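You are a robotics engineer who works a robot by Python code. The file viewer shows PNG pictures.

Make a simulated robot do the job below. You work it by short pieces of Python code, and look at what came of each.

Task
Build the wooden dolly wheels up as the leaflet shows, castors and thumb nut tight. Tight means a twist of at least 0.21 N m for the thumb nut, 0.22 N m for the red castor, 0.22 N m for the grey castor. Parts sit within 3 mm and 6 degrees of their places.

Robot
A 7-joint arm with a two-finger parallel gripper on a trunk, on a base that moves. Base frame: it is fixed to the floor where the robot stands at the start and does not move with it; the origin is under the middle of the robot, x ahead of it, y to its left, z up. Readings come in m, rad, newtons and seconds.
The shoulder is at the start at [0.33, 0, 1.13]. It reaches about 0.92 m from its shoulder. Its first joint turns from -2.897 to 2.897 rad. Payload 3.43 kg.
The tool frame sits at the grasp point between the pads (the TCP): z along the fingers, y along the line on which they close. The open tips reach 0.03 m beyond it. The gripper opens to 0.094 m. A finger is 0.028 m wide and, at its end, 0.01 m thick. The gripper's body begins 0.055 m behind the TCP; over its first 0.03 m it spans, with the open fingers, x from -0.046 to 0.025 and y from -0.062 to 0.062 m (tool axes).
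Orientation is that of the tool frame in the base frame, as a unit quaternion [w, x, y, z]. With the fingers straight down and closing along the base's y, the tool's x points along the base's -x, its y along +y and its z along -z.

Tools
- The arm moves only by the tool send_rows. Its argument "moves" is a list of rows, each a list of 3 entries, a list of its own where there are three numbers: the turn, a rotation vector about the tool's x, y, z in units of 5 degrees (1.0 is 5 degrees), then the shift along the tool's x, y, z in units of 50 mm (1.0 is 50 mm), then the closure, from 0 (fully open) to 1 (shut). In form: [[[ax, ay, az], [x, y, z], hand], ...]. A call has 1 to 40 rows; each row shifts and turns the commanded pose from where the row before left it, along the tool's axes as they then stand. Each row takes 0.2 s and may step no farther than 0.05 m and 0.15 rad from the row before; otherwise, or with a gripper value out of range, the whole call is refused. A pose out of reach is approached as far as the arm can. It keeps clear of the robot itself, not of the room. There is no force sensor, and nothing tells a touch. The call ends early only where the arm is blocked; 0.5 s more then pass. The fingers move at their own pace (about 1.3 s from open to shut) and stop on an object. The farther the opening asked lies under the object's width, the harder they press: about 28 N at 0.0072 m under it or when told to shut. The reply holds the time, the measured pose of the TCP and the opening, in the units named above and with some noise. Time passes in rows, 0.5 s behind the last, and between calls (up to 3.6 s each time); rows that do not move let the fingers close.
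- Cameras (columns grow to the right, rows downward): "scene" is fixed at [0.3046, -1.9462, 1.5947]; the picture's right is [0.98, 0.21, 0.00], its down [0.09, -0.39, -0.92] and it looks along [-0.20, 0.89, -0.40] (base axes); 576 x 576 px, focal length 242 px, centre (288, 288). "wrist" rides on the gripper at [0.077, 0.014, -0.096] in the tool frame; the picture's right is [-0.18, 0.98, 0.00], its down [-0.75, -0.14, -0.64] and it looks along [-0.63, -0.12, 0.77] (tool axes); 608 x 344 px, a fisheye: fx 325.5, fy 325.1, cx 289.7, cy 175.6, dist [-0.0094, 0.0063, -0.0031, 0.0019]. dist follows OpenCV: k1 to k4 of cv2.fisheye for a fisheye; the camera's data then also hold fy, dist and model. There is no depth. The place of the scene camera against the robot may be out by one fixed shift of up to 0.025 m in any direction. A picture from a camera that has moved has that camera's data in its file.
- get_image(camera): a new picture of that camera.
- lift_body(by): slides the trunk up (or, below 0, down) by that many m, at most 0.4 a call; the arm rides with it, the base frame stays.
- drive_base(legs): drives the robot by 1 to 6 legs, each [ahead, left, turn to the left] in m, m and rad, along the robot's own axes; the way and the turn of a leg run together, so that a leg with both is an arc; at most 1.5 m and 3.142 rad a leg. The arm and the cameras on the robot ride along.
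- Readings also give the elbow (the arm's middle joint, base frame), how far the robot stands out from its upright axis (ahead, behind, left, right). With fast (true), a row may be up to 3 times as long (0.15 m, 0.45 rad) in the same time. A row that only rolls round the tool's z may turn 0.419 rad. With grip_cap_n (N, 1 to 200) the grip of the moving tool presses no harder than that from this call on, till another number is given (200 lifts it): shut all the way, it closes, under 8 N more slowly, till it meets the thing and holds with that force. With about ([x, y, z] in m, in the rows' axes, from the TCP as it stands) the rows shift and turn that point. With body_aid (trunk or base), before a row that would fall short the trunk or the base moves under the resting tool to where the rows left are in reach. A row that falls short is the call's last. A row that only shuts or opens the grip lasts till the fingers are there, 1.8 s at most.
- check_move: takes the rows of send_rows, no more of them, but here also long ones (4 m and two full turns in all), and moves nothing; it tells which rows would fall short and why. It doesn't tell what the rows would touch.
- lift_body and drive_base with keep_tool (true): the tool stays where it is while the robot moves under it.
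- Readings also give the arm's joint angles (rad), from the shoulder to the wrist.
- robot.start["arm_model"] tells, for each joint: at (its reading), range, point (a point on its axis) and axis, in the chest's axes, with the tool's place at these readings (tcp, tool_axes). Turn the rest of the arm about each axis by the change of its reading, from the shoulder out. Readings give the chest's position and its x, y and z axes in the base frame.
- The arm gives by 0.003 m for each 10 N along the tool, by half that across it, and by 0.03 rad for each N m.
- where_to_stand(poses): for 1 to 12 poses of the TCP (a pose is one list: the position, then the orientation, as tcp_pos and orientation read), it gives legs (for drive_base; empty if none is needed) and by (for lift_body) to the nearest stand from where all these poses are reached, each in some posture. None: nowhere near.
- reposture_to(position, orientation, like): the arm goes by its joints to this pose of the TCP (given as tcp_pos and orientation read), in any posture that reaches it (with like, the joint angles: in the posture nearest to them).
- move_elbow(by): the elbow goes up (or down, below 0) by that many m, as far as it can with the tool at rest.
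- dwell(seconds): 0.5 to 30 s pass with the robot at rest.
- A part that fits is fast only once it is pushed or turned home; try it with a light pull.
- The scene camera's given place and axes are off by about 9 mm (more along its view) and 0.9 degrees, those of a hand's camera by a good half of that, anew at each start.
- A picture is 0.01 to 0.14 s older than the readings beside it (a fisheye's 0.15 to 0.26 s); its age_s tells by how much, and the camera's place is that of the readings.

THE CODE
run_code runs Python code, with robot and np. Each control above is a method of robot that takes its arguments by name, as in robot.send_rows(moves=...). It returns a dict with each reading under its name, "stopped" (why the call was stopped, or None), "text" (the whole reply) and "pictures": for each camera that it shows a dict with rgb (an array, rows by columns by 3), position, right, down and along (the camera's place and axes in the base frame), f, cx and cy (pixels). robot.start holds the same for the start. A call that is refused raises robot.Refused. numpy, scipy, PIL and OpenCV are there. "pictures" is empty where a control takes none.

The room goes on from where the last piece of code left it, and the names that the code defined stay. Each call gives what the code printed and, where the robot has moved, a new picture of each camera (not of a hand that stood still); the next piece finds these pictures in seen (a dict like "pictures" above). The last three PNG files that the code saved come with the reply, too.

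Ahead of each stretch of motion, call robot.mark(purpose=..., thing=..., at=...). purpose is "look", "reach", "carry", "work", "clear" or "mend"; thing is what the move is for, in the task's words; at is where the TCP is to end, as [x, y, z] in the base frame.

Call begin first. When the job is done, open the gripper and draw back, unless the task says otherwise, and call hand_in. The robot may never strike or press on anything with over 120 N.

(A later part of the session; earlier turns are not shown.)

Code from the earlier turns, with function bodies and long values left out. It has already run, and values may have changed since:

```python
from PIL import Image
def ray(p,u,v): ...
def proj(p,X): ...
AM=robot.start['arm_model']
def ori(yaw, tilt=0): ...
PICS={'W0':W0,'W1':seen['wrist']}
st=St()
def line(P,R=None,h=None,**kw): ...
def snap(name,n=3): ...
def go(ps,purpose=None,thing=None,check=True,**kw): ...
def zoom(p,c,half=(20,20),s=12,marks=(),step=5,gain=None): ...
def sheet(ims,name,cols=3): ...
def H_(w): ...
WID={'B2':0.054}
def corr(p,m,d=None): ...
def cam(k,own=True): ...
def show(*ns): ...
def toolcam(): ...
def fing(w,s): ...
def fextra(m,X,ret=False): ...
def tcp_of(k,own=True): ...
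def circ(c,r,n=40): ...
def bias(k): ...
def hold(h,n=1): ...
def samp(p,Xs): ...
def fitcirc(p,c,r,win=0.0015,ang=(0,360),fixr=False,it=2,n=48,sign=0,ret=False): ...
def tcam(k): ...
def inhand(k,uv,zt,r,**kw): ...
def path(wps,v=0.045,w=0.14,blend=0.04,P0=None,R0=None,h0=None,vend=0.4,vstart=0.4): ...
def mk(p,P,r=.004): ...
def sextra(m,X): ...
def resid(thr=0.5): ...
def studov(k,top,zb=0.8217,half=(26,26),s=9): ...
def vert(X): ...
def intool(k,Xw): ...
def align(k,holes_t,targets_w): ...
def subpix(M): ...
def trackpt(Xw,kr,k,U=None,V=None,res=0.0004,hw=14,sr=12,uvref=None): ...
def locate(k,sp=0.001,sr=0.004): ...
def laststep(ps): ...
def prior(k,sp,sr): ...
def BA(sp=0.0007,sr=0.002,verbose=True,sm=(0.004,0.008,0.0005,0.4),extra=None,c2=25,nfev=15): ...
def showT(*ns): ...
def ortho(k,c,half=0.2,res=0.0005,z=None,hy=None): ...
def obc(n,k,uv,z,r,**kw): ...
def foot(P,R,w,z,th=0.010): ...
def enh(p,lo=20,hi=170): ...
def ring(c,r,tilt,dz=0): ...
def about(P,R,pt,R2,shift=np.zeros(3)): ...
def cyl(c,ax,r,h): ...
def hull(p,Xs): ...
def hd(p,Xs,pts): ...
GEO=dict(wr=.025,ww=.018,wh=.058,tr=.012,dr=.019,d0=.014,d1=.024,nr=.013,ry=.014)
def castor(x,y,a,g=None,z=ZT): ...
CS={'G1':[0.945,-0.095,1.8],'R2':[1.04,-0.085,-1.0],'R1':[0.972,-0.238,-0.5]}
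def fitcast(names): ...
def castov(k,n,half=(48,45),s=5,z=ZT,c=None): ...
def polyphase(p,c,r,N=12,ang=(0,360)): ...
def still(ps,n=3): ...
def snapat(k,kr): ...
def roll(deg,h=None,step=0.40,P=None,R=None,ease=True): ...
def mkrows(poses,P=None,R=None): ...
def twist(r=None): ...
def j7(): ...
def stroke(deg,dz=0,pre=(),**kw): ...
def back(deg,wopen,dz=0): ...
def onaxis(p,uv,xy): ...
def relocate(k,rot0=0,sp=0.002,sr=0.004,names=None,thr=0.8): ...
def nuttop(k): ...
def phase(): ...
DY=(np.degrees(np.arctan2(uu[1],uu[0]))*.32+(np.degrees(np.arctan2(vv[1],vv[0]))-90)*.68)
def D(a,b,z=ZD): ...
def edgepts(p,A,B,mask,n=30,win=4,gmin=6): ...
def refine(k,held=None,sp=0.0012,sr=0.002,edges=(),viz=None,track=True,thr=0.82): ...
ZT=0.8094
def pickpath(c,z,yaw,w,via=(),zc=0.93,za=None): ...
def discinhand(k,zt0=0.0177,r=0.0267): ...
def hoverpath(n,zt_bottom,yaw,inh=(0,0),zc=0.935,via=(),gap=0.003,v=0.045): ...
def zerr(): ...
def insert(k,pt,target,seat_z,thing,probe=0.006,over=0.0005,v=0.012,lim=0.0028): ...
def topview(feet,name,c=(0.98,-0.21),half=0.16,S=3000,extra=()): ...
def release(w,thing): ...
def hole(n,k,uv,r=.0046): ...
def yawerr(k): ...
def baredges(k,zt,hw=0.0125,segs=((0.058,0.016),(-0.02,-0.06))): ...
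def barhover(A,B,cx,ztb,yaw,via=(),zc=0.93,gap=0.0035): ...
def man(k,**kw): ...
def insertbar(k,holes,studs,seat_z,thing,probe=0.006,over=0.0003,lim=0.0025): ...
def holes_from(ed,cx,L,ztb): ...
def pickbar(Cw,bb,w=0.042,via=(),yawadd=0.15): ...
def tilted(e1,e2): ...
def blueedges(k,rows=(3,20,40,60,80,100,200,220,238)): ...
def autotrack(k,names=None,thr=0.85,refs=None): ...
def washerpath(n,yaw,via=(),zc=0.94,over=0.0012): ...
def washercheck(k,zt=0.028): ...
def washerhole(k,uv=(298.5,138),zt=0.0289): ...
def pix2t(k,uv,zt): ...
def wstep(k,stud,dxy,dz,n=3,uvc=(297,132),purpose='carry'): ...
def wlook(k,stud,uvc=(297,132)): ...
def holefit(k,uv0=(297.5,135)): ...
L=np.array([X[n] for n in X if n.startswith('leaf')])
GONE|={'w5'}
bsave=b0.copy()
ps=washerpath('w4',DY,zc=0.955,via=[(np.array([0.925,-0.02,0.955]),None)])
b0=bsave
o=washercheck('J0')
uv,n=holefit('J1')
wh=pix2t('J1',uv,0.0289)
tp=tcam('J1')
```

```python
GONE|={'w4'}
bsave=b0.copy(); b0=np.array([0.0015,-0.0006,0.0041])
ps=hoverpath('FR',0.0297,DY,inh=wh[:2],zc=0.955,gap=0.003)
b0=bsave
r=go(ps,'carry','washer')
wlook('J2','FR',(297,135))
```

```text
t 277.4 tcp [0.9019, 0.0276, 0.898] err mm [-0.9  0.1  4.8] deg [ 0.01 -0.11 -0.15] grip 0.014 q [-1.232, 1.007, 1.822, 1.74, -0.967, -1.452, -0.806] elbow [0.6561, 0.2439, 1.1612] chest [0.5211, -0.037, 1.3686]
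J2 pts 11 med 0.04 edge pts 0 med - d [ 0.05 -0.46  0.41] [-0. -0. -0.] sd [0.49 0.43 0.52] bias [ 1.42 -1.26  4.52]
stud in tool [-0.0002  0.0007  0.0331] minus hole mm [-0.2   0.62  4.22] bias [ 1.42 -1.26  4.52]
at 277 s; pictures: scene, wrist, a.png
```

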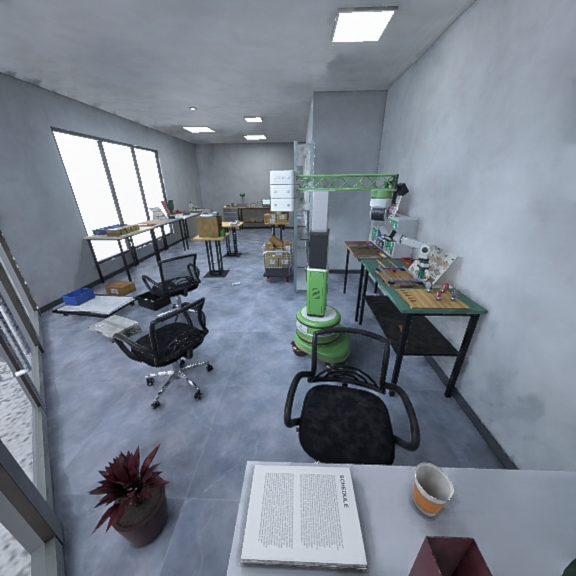

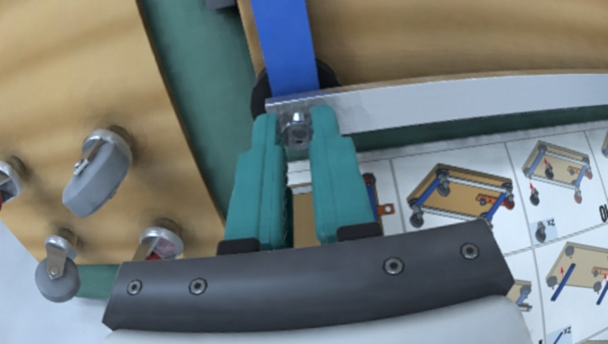

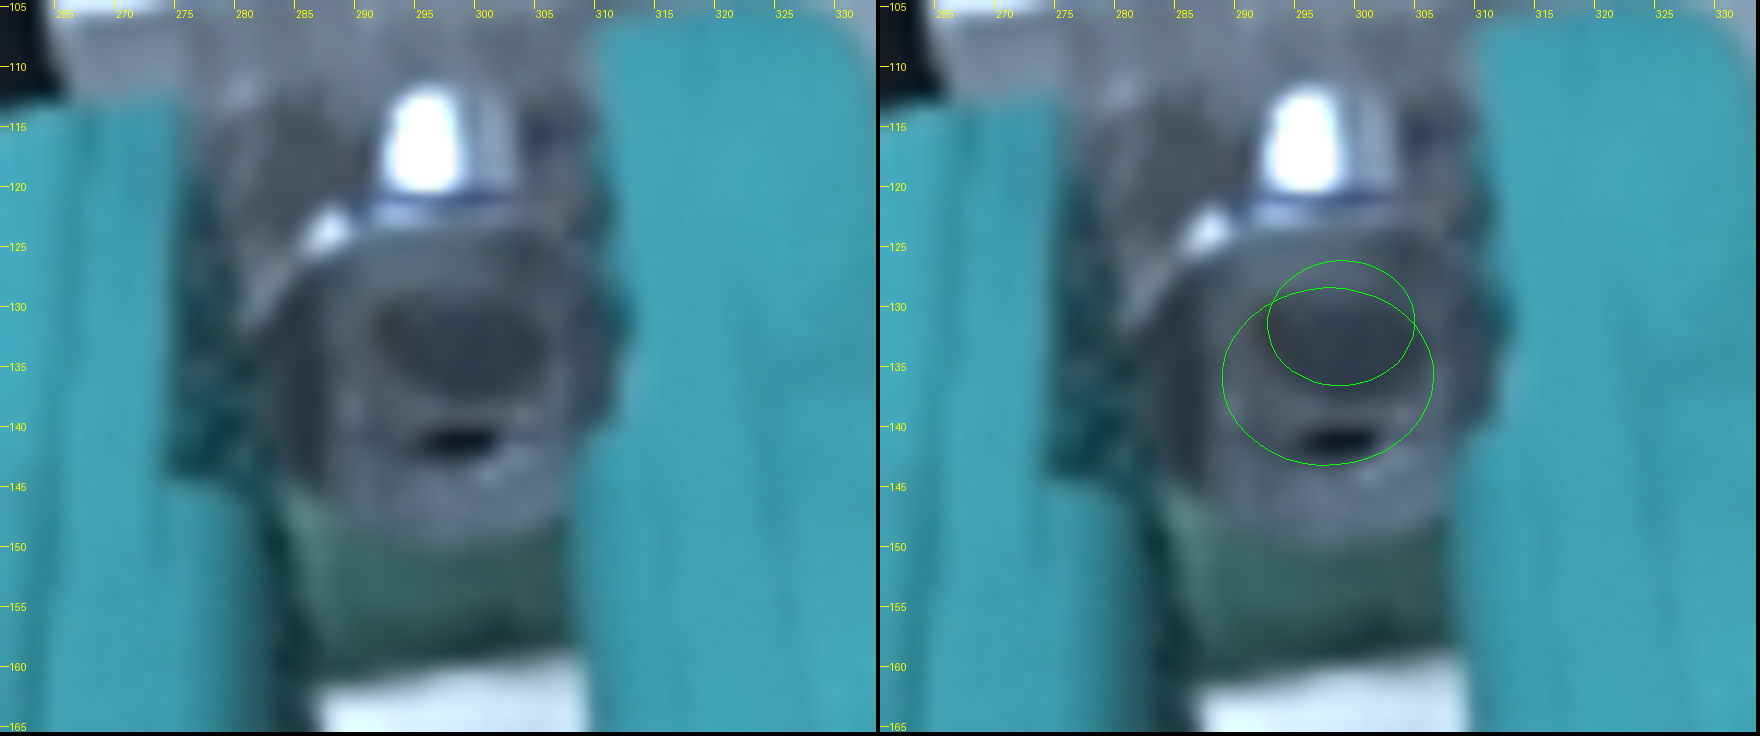

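```python
print(pix2t('J2',(299.8,132.7),0.0331))
wstep('J3','FR',(-0.0005,0.0009),-0.0028,uvc=(297,135))
```

```text
[-0.001   0.001   0.0331]
t 278.7 tcp [0.9034, 0.0263, 0.8935] err mm [ 0.3 -2.2  3.1] deg [ 0.01 -0.11 -0.15] grip 0.014 q [-1.229, 1.016, 1.836, 1.731, -0.976, -1.435, -0.808] elbow [0.659, 0.2445, 1.1701] chest [0.5211, -0.037, 1.3686]
J3 pts 10 med 0.03 edge pts 0 med - d [-0.47  0.38 -0.16] [-0.    0.01  0.01] sd [0.49 0.44 0.52] bias [ 1.04 -1.26  4.38]
stud in tool [-0.0001 -0.0002  0.0302] minus hole mm [-0.03 -0.31  1.28] bias [ 1.04 -1.26  4.38]
at 279 s; pictures: scene, wrist, a.png
```

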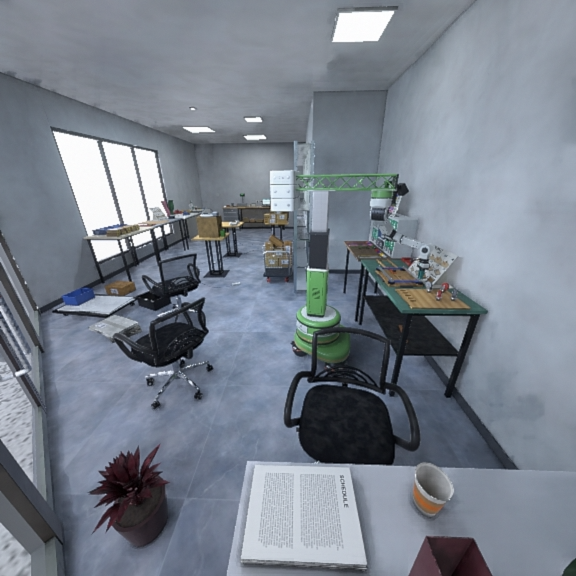

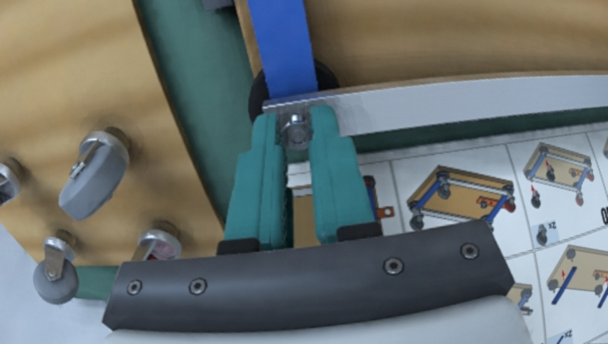

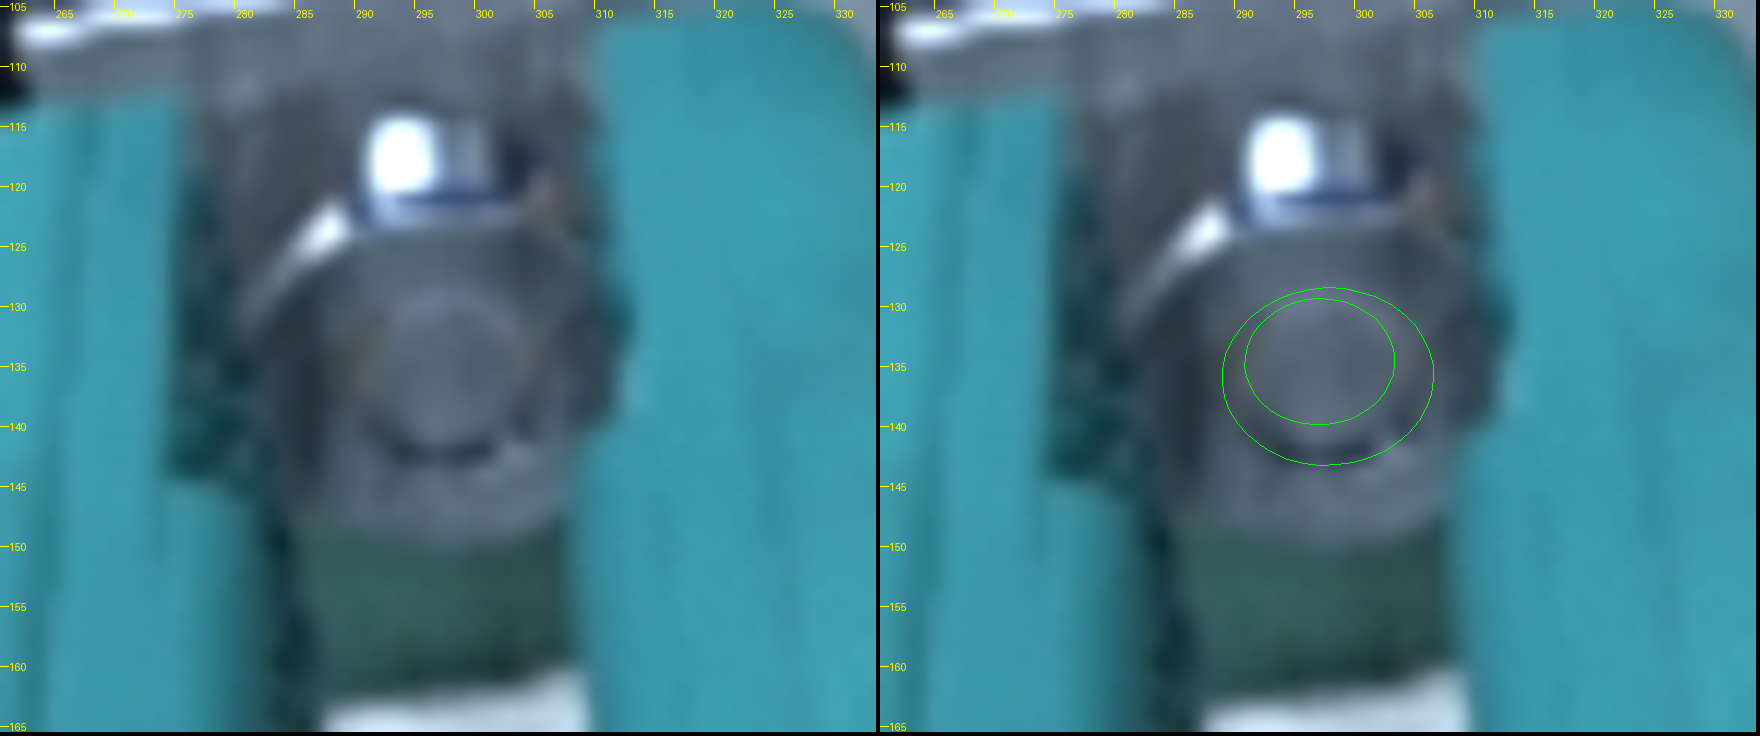

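```python
wstep('J4','FR',(-0.0002,0.0),-0.004,n=2,uvc=(297,135))
```

```text
t 279.8 tcp [0.9037, 0.0289, 0.8902] err mm [0.4 0.4 3.8] deg [ 0.01 -0.11 -0.15] grip 0.014 q [-1.229, 1.011, 1.838, 1.723, -0.97, -1.428, -0.803] elbow [0.6575, 0.2408, 1.1633] chest [0.5211, -0.037, 1.3686]
J4 pts 10 med 0.06 edge pts 0 med - d [-0.75 -0.74  0.22] [0.   0.01 0.  ] sd [0.49 0.44 0.51] bias [ 1.63 -0.8   4.23]
stud in tool [ 0.0008 -0.0006  0.026 ] minus hole mm [ 0.82 -0.7  -2.88] bias [ 1.63 -0.8   4.23]
at 280 s; pictures: scene, wrist, a.png
```

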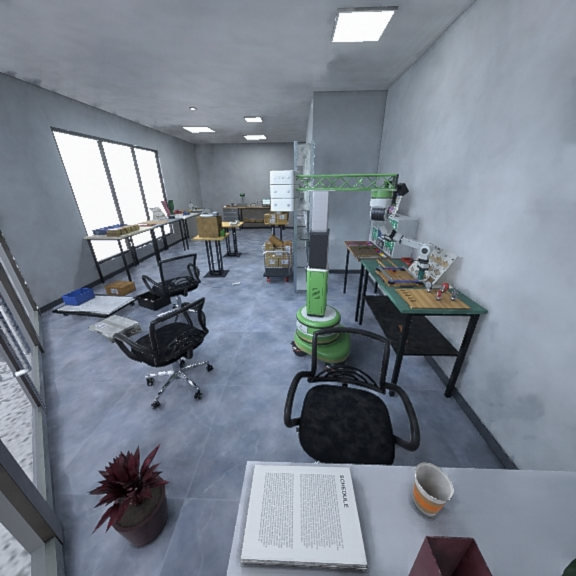

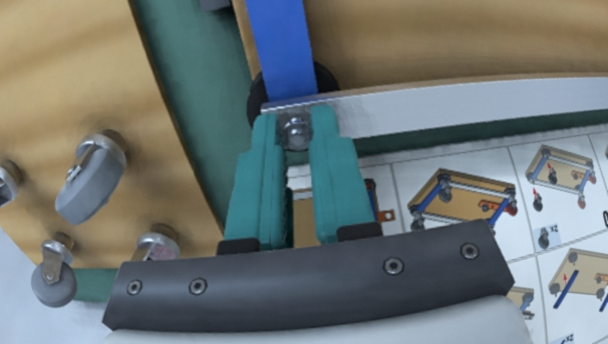

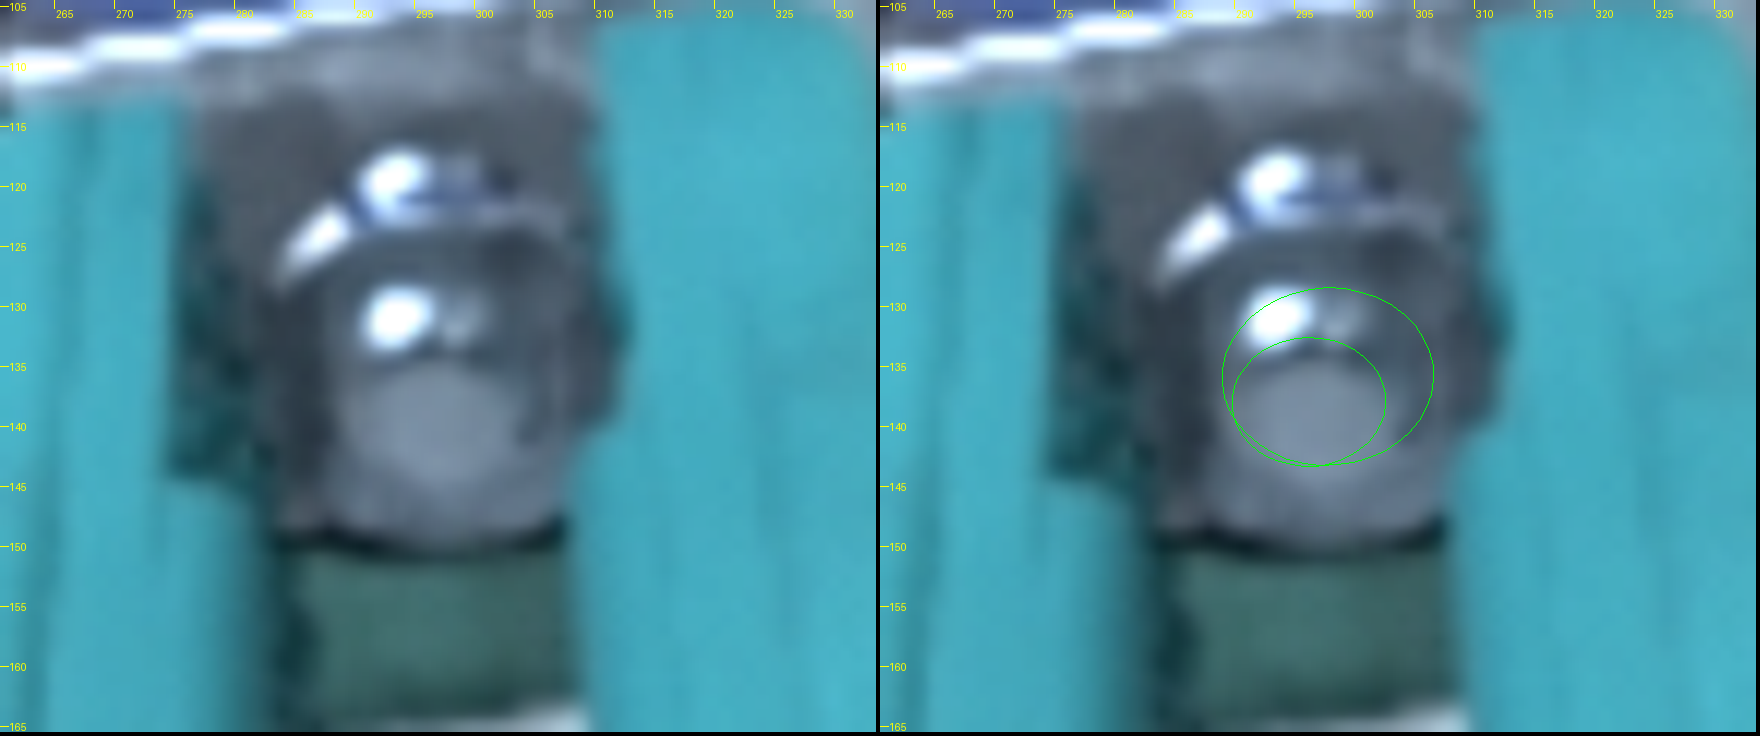

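```python
r=go(line(st.P+st.R@np.array([0.0002,-0.0003,0])+[0,0,-0.0072],v=0.006),'carry','washer',check=False)
release(0.026,'washer')
snap('J5'); WID['J5']=st.last['grip_width']
sheet([zoom(enh(tcam('J5'),10,180),(297,137),(36,30),9,[])],'a.png')
print(GEO,CS)
```

```text
t 280.5 tcp [0.9011, 0.0274, 0.8834] err mm [-2.1 -0.8  4.2] deg [ 0.01 -0.11 -0.15] grip 0.014 q [-1.229, 1.002, 1.845, 1.709, -0.962, -1.417, -0.798] elbow [0.6578, 0.239, 1.1619] chest [0.5212, -0.037, 1.3686]
{'wr': np.float64(0.02479263225748591), 'ww': np.float64(0.014723483574599357), 'wh': np.float64(0.05431775003780534), 'tr': np.float64(0.012202766209970132), 'dr': np.float64(0.019514202955950848), 'd0': np.float64(0.01681774777775916), 'd1': np.float64(0.02354868718961357), 'nr': np.float64(0.01293968023785488), 'ry': np.float64(0.014353194017988003)} {'G1': array([ 0.9416, -0.1083,  2.1016]), 'R2': array([ 1.0406, -0.0901, -0.9967]), 'R1': array([ 0.9661, -0.2416, -1.9715]), 'G2': array([ 1.0644, -0.2214,  1.2896])}
at 281 s; pictures: scene, wrist, a.png
```

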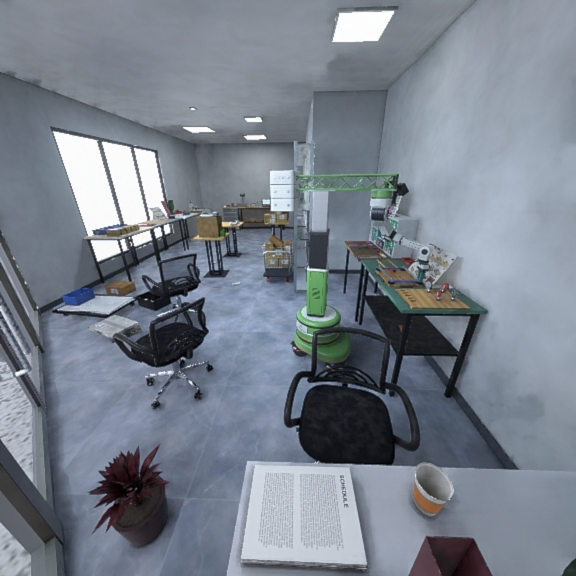

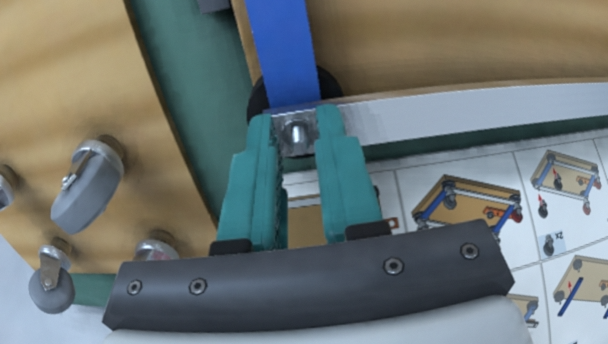

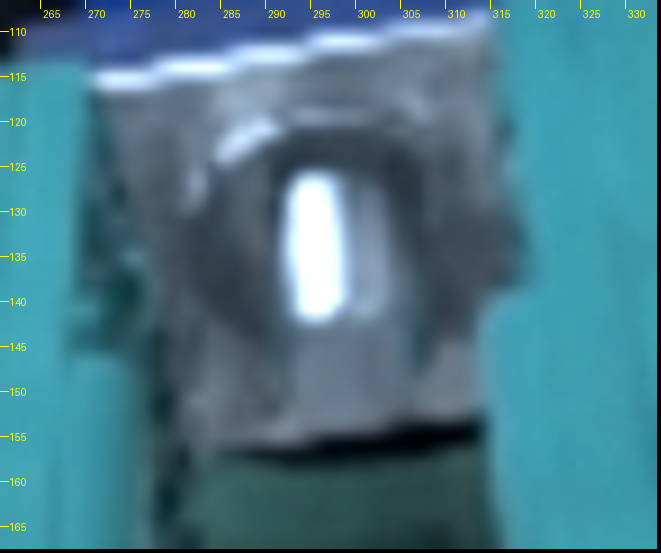

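```python
print(st.last['grip_width'])
snap('J6'); WID['J6']=0.026
sheet([zoom(enh(tcam('J6'),10,180),(297,137),(36,30),9,[]),zoom(enh(cam('I0'),10,220),(490,205),(75,90),5,[]),zoom(enh(cam('J0'),10,220),(530,230),(55,80),6,[])],'a.png')
sheet([zoom(enh(cam('H0'),10,220),(565,225),(42,60),8,[]),zoom(enh(cam('J0'),10,220),(560,45),(47,45),9,[])],'b.png')
print(list(PICS))
```

```text
0.0262
['W0', 'W1', 'W2', 'L1', 'L2', 'B1', 'B2', 'B3', 'B4', 'B5', 'B5b', 'B6', 'B7', 'B8', 'C1', 'C2', 'C3', 'C4', 'C5', 'C6', 'C7', 'C8', 'C9', 'C10', 'C11', 'C12', 'N1', 'N2', 'N3', 'N4', 'N5', 'N6', 'N7', 'N8', 'N9', 'N10', 'N11', 'N12', 'N13', 'tmp', 'N14', 'D1', 'D2', 'D3', 'D4', 'D5', 'D6', 'D7', 'D8', 'D9', 'D10', 'E1', 'E2', 'E3', 'E4', 'E5', 'E6', 'E7', 'E8', 'E9', 'F1', 'F2', 'F3', 'F4', 'F5', 'F6', 'F7', 'F8', 'G1', 'G2', 'G3', 'G4', 'G5', 'G6', 'H0', 'H1', 'H2', 'H3', 'H4', 'H5', 'I0', 'I1', 'I2', 'I3', 'I4', 'I5', 'J0', 'J1', 'J2', 'J3', 'J4', 'J5', 'J6']
at 281 s; pictures: b.png
```

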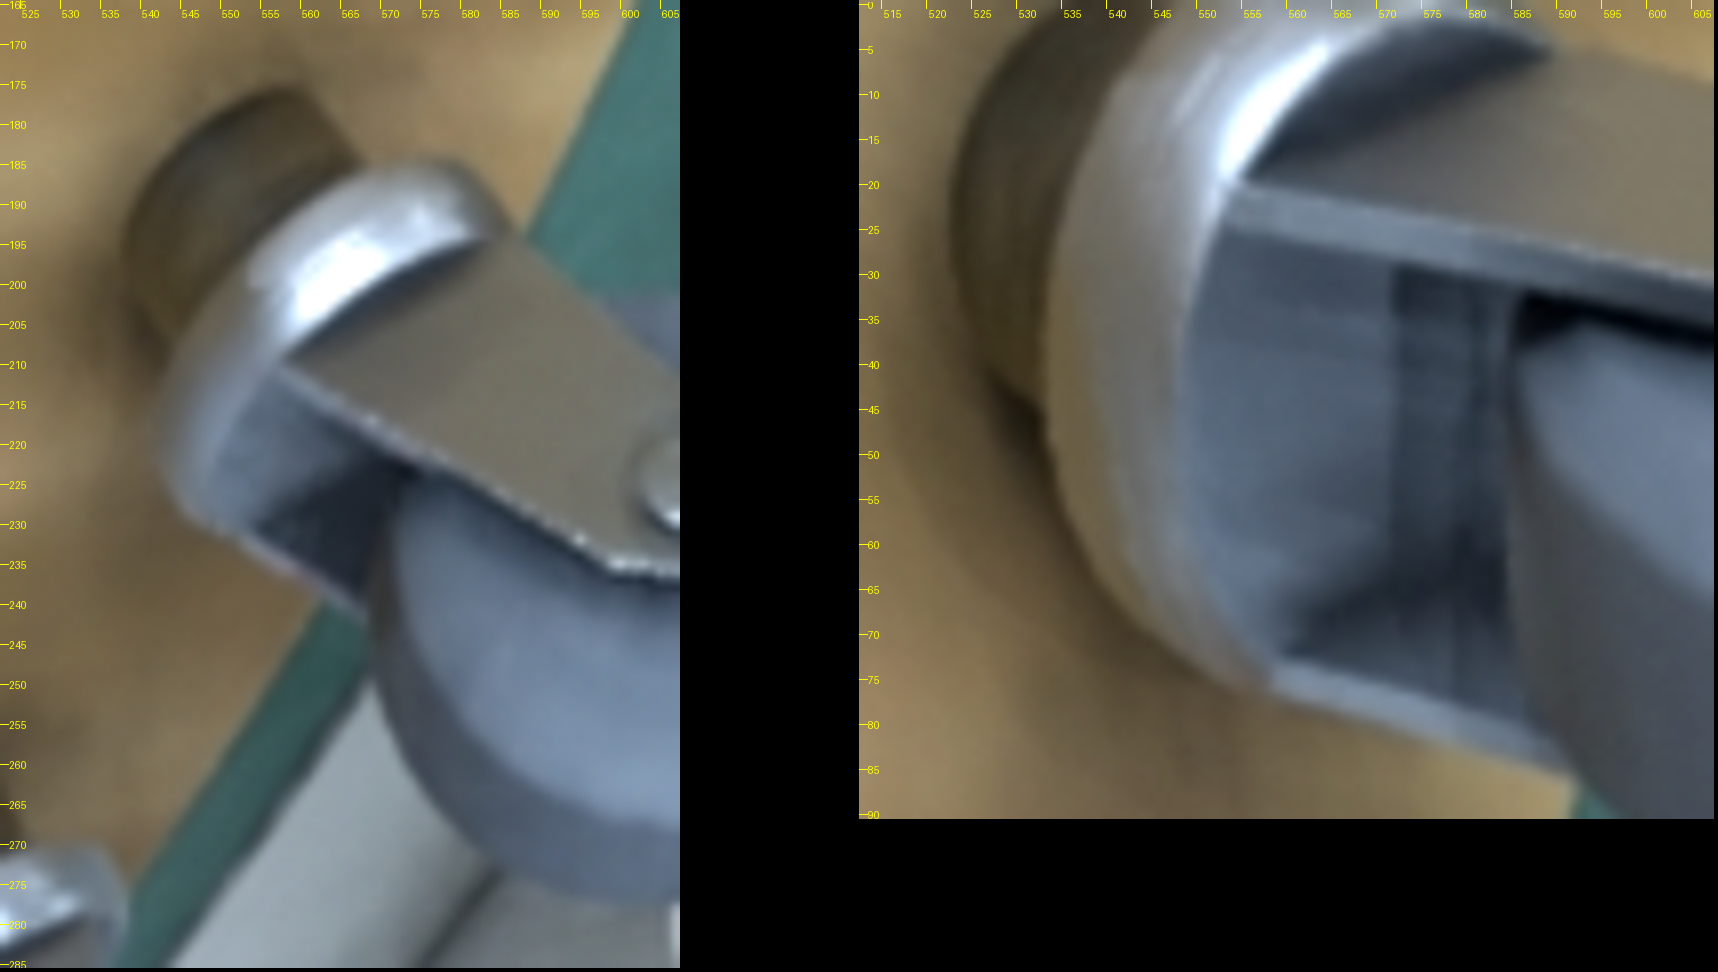

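View /a.png

```text
The path /a.png does not exist. Please provide a valid path.
```

```python
sheet([zoom(enh(tcam('J6'),10,180),(297,137),(36,30),8,[]),zoom(enh(cam('I0'),10,220),(490,205),(75,90),4,[]),zoom(enh(cam('J0'),10,220),(530,230),(55,80),5,[])],'a.png')
sheet([castov('J0','R1',(120,85),4),castov('J0','R2',(60,80),4)],'b.png')
```

```text
at 281 s; pictures: a.png, b.png
```

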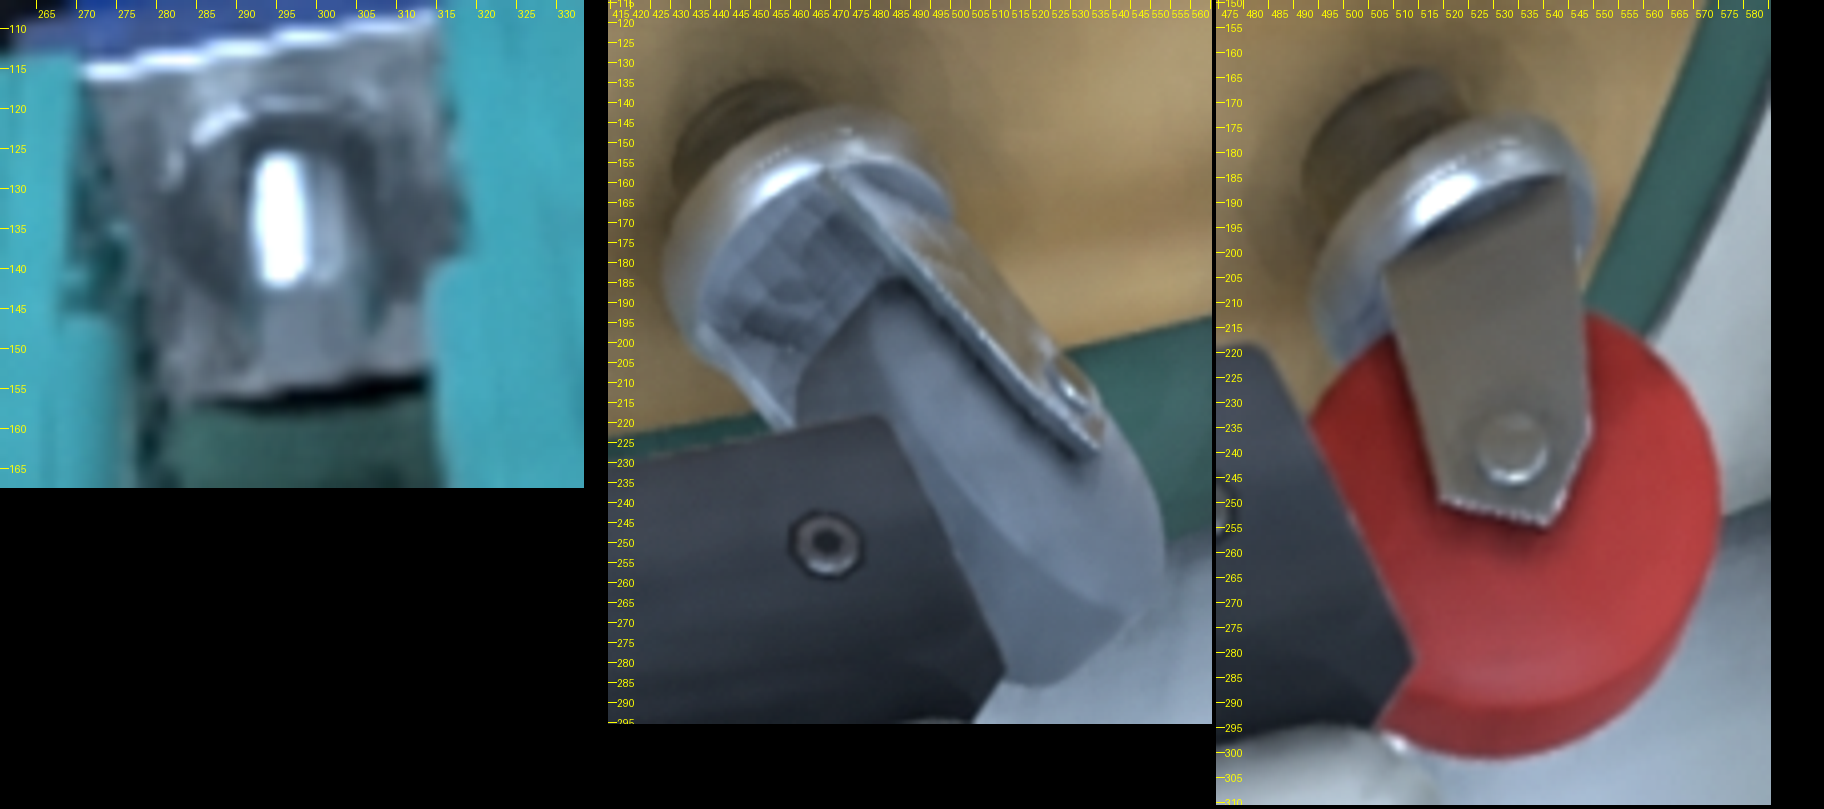

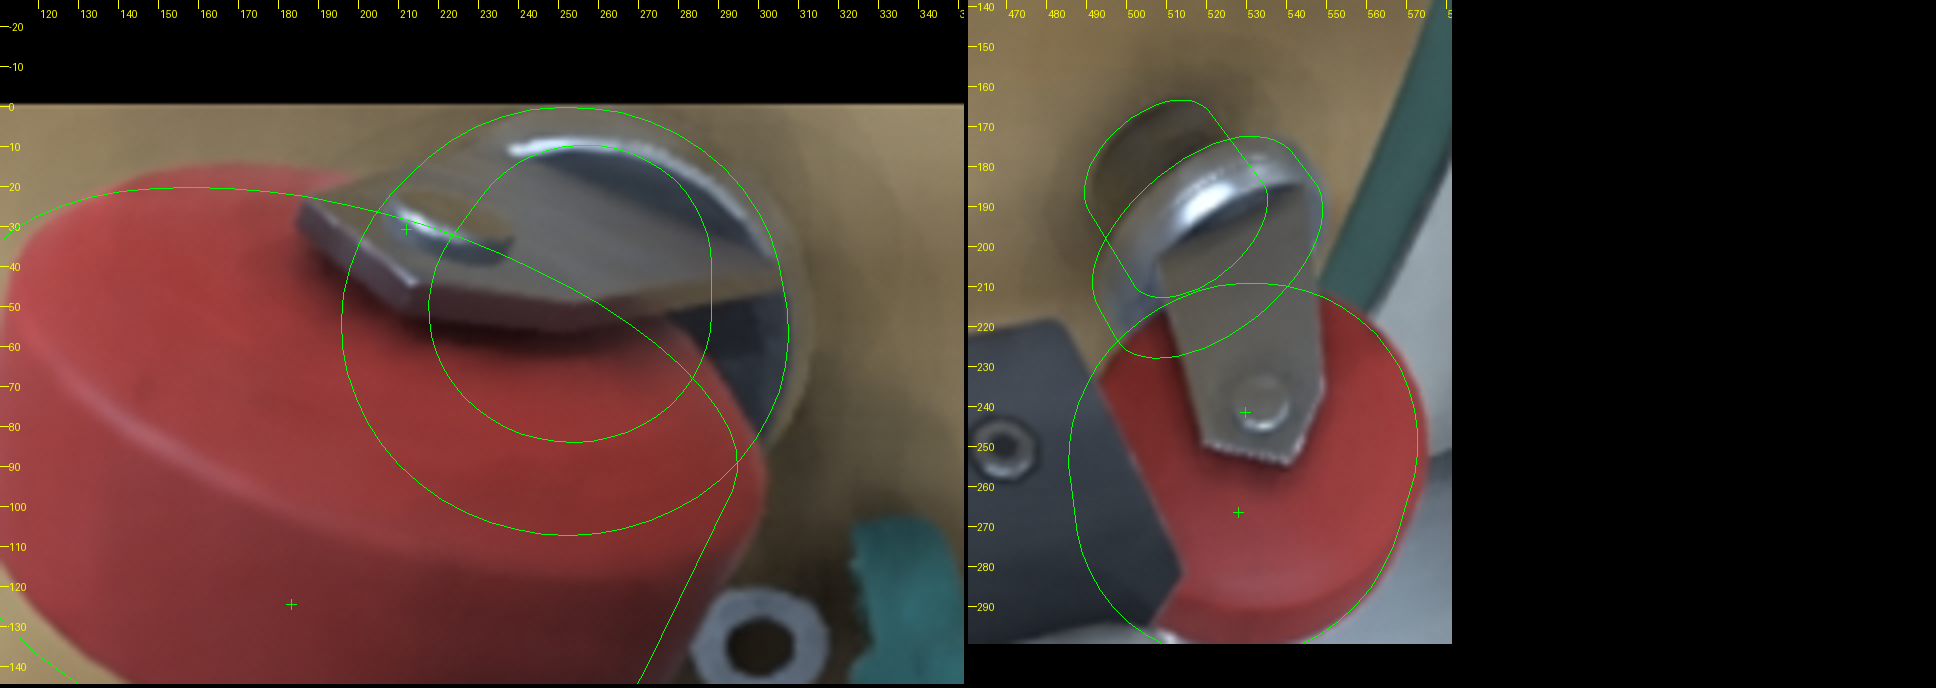

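```python
c=L.mean(0); U,S_,Vt=np.linalg.svd(L-c); nL=Vt[2]*np.sign(Vt[2][2]); print(c,nL,S_)
def onplane(p,u,v):
    o,d=ray(p,u,v); return o+d*((c-o)@nL)/(d@nL)
ims=[]
for k in ['W1','W2','L1','L2']:
    ims.append(Image.fromarray(PICS[k]['rgb']))
im=Image.new('RGB',(1216,688))
for i,x in enumerate(ims): im.paste(x,((i%2)*608,(i//2)*344))
im.resize((1824,1032),Image.BICUBIC).save('a.png')
```

```text
[0.9845 0.2092 0.8952] [-0.8501 -0.1637  0.5004] [1.0382 0.4871 0.0002]
at 281 s; pictures: a.png
```

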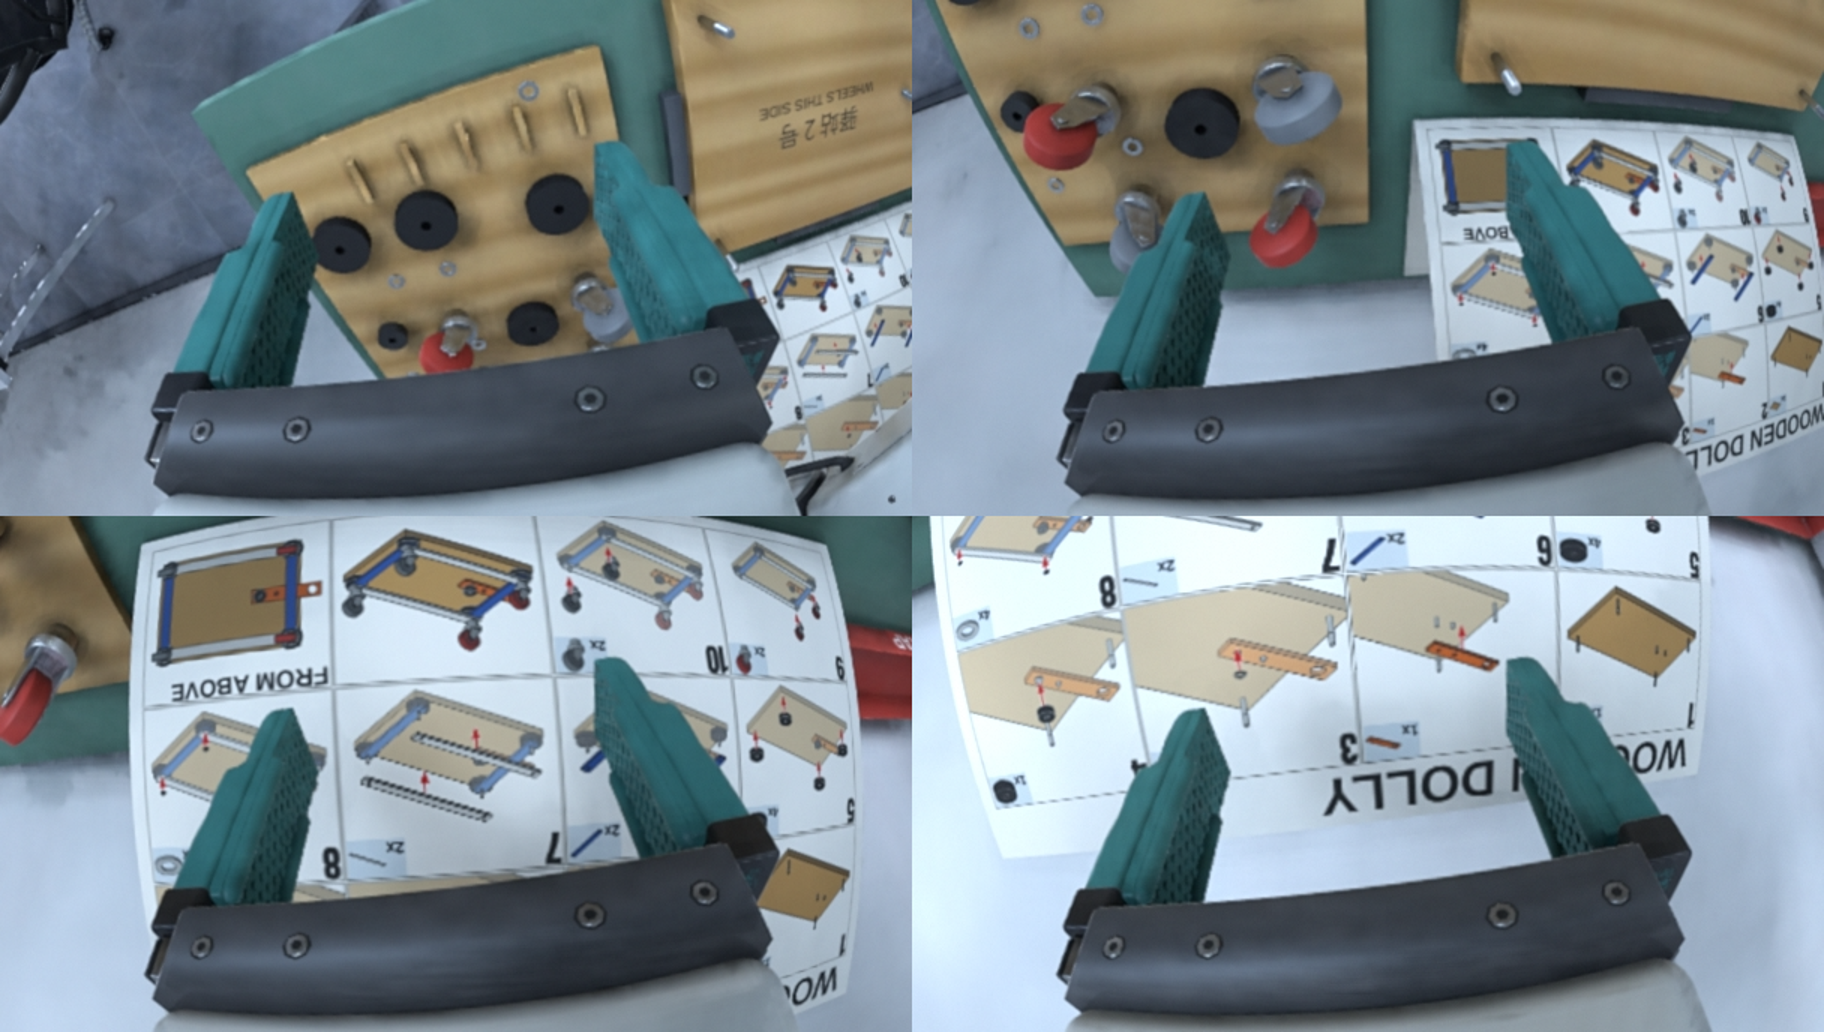

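```python
A=onplane(cam('W2'),333,79.3); B=onplane(cam('L2'),60.7,227.3); C=onplane(cam('L1'),551,19); print(A,B,C)
E=np.linspace(A,B,100)
for n in CS:
    for flip in (0,180):
        R=ori(np.degrees(CS[n][2])+flip); P=np.r_[CS[n][:2],0.856]
        T=(E-P)@R
        m=T[:,2]<-0.05
        camd=np.linalg.norm(T[:,:2]-[0.077,0.014],axis=1)
        sel=(T[:,2]<-0.07)&(T[:,2]>-0.16)
        print(n,flip,'min radial',np.linalg.norm(T[m,:2],axis=1).min().round(3),'cam dist',camd[sel].min().round(3),'edge in tool',T[m][::25].round(3).tolist())
print(AM)
```

```text
[ 0.9743 -0.0122  0.8053] [1.1218 0.0187 1.066 ] [0.8944 0.403  0.8055]
G1 0 min radial 0.141 cam dist 0.198 edge in tool [[-0.047, -0.133, -0.052], [-0.035, -0.169, -0.118], [-0.023, -0.205, -0.184]]
G1 180 min radial 0.141 cam dist 0.133 edge in tool [[0.047, 0.133, -0.052], [0.035, 0.169, -0.118], [0.023, 0.205, -0.184]]
R2 0 min radial 0.09 cam dist 0.038 edge in tool [[0.08, 0.042, -0.052], [0.066, 0.077, -0.118], [0.053, 0.113, -0.184]]
R2 180 min radial 0.09 cam dist 0.167 edge in tool [[-0.08, -0.042, -0.052], [-0.066, -0.077, -0.118], [-0.053, -0.113, -0.184]]
R1 0 min radial 0.25 cam dist 0.181 edge in tool [[0.248, -0.033, -0.052], [0.27, -0.002, -0.118], [0.292, 0.029, -0.184]]
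R1 180 min radial 0.25 cam dist 0.331 edge in tool [[-0.248, 0.033, -0.052], [-0.27, 0.002, -0.118], [-0.292, -0.029, -0.184]]
G2 0 min radial 0.224 cam dist 0.294 edge in tool [[-0.204, 0.092, -0.052], [-0.222, 0.059, -0.118], [-0.239, 0.025, -0.184]]
G2 180 min radial 0.224 cam dist 0.162 edge in tool [[0.204, -0.092, -0.052], [0.222, -0.059, -0.118], [0.239, -0.025, -0.184]]
{'at': [0.25831, 1.48405, 1.1109, 2.1012, -1.73625, -2.0101, -2.37627], 'range': [[-2.86234, 2.86234], [-1.15192, 2.16421], [-2.56563, 2.56563], [0.03491, 2.56563], [-2.86234, 2.86234], [-2.00713, 2.00713], [-3.00197, 3.00197]], 'point': [[-0.0002, 0.0001, 0.1003], [-0.0002, 0.0001, 0.0003], [0.107, -0.0283, -0.0093], [0.3499, -0.1273, -0.0152], [0.3088, -0.2181, 0.0352], [0.1179, -0.3118, 0.1303], [0.118, -0.3118, 0.0603]], 'axis': [[0.0002, 0.0, -1.0], [-0.2555, -0.9668, 0.0], [0.9632, -0.2546, -0.0864], [-0.1883, -0.4093, -0.8928], [-0.6528, -0.627, 0.4251], [-0.6928, 0.7212, -0.0001], [0.0001, 0.0, -1.0]], 'slides': [False, False, False, False, False, False, False], 'tcp': [0.118, -0.3118, -0.0747], 'tool_axes': [[-1.0, 0.0, -0.0001], [0.0, 1.0, 0.0], [0.0001, 0.0, -1.0]]}
at 281 s; pictures: none, as the robot has not moved
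```

```python
HG=0.010; ZN=0.0297+HG
def castpath(n,yaw,via=(),zc=0.955,w=0.058,bb=(0.0012,-0.0012,0.0042),yaw0=None):
    G=np.r_[CS[n][:2],ZT+ZN]-bb; h=H_(w); R=ori(yaw)
    wps=[(np.r_[st.P[:2],zc],None,st.h)]+[(P,Rv,h) for P,Rv in via]+[(np.r_[G[:2],zc],R,h),(G+[0,0,0.012],R,h)]
    return still(path(wps,blend=0.025,vend=0.5)+[(G+[0,0,0.004],R,h),(G,R,h)])
yawR2=np.degrees(CS['R2'][2])+180
ps=castpath('R2',yawR2,zc=0.945)
for p in ps: print(p[0].round(3),round(np.degrees(np.arctan2(-p[1][1,0],-p[1][0,0]))),round(p[2],2))
print(robot.check_move(moves=mkrows(ps))['text'])
```

```text
[0.903 0.028 0.896] 11 0.72
[0.903 0.028 0.93 ] 11 0.72
[0.912 0.021 0.945] 18 0.38
[0.921 0.013 0.945] 26 0.38
[0.931 0.005 0.945] 34 0.38
[ 0.94  -0.003  0.945] 41 0.38
[ 0.949 -0.011  0.945] 49 0.38
[ 0.958 -0.019  0.945] 56 0.38
[ 0.968 -0.027  0.945] 64 0.38
[ 0.977 -0.035  0.945] 72 0.38
[ 0.986 -0.043  0.945] 79 0.38
[ 0.996 -0.051  0.945] 87 0.38
[ 1.005 -0.059  0.945] 94 0.38
[ 1.014 -0.067  0.945] 102 0.38
[ 1.023 -0.075  0.945] 110 0.38
[ 1.033 -0.083  0.945] 117 0.38
[ 1.039 -0.089  0.921] 123 0.38
[ 1.039 -0.089  0.878] 123 0.38
[ 1.039 -0.089  0.857] 123 0.38
[ 1.039 -0.089  0.849] 123 0.38
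[ 1.039 -0.089  0.845] 123 0.38
[ 1.039 -0.089  0.845] 123 0.38
[ 1.039 -0.089  0.845] 123 0.38
[ 1.039 -0.089  0.845] 123 0.38
every row is in reach
at 281 s; pictures: scene, wrist
```

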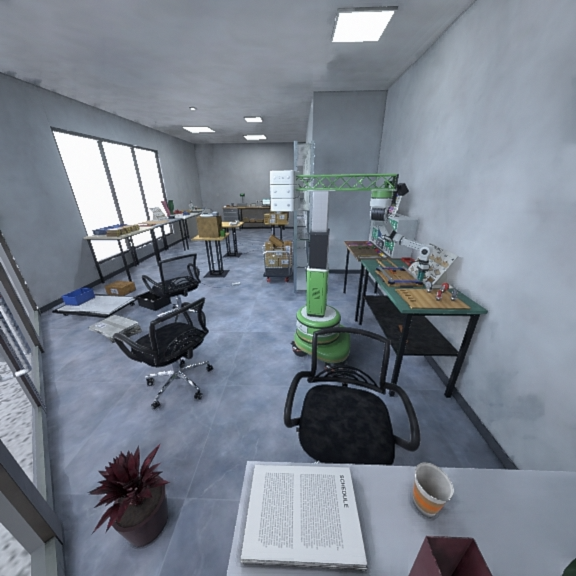

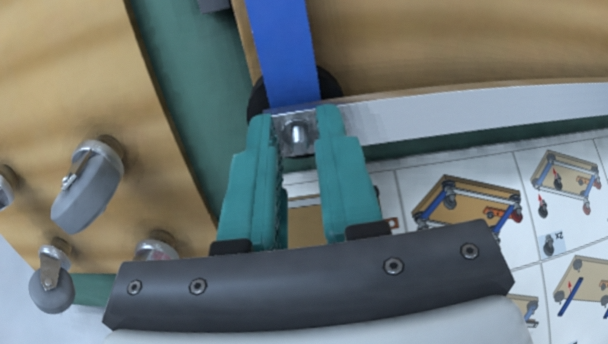

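```python
r=go(ps,'reach','red castor',check=False,grip_cap_n=200)
snap('K0'); WID['K0']=st.last['grip_width']
def tov(k,x,y,a,zn,half=(75,90),s=5,c=(297,175),lo=10,hi=220):
    """overlay of a castor whose nut bottom is at (x,y,zn) in the tool frame, heading a (tool xy)"""
    tp=tcam(k); M=tcast(x,y,a,zn)
    return zoom(enh(tp,lo,hi),c,half,s,[hull(tp,M[q])[0] for q in('wheel','disc','nut')]+list(proj(tp,M['riv'])),step=10)
def tcast(x,y,a,zn,g=None):
    M=castor(0,0,-a,g,z=0)
    return {q:np.c_[v[:,0]+x,-v[:,1]+y,zn-v[:,2]] for q,v in M.items()}
s=intool('K0',np.r_[CS['R2'][:2],ZT]); print(s)
sheet([zoom(enh(tcam('K0'),10,220),(297,160),(90,90),5,[],step=10),tov('K0',s[0],s[1],0,s[2],(90,90),5,(297,160))],'a.png')
```

```text
t 286.2 tcp [1.0378, -0.0901, 0.8499] err mm [-1.6 -1.2  5. ] deg [-0.16 -0.3  -0.38] grip 0.0579 q [-0.602, 0.75, 1.203, 1.161, -0.691, -1.499, -2.564] elbow [0.7554, 0.0826, 1.105] chest [0.5204, -0.0368, 1.3688]
[ 0.0005 -0.0012  0.0409]
at 286 s; pictures: scene, wrist, a.png
```

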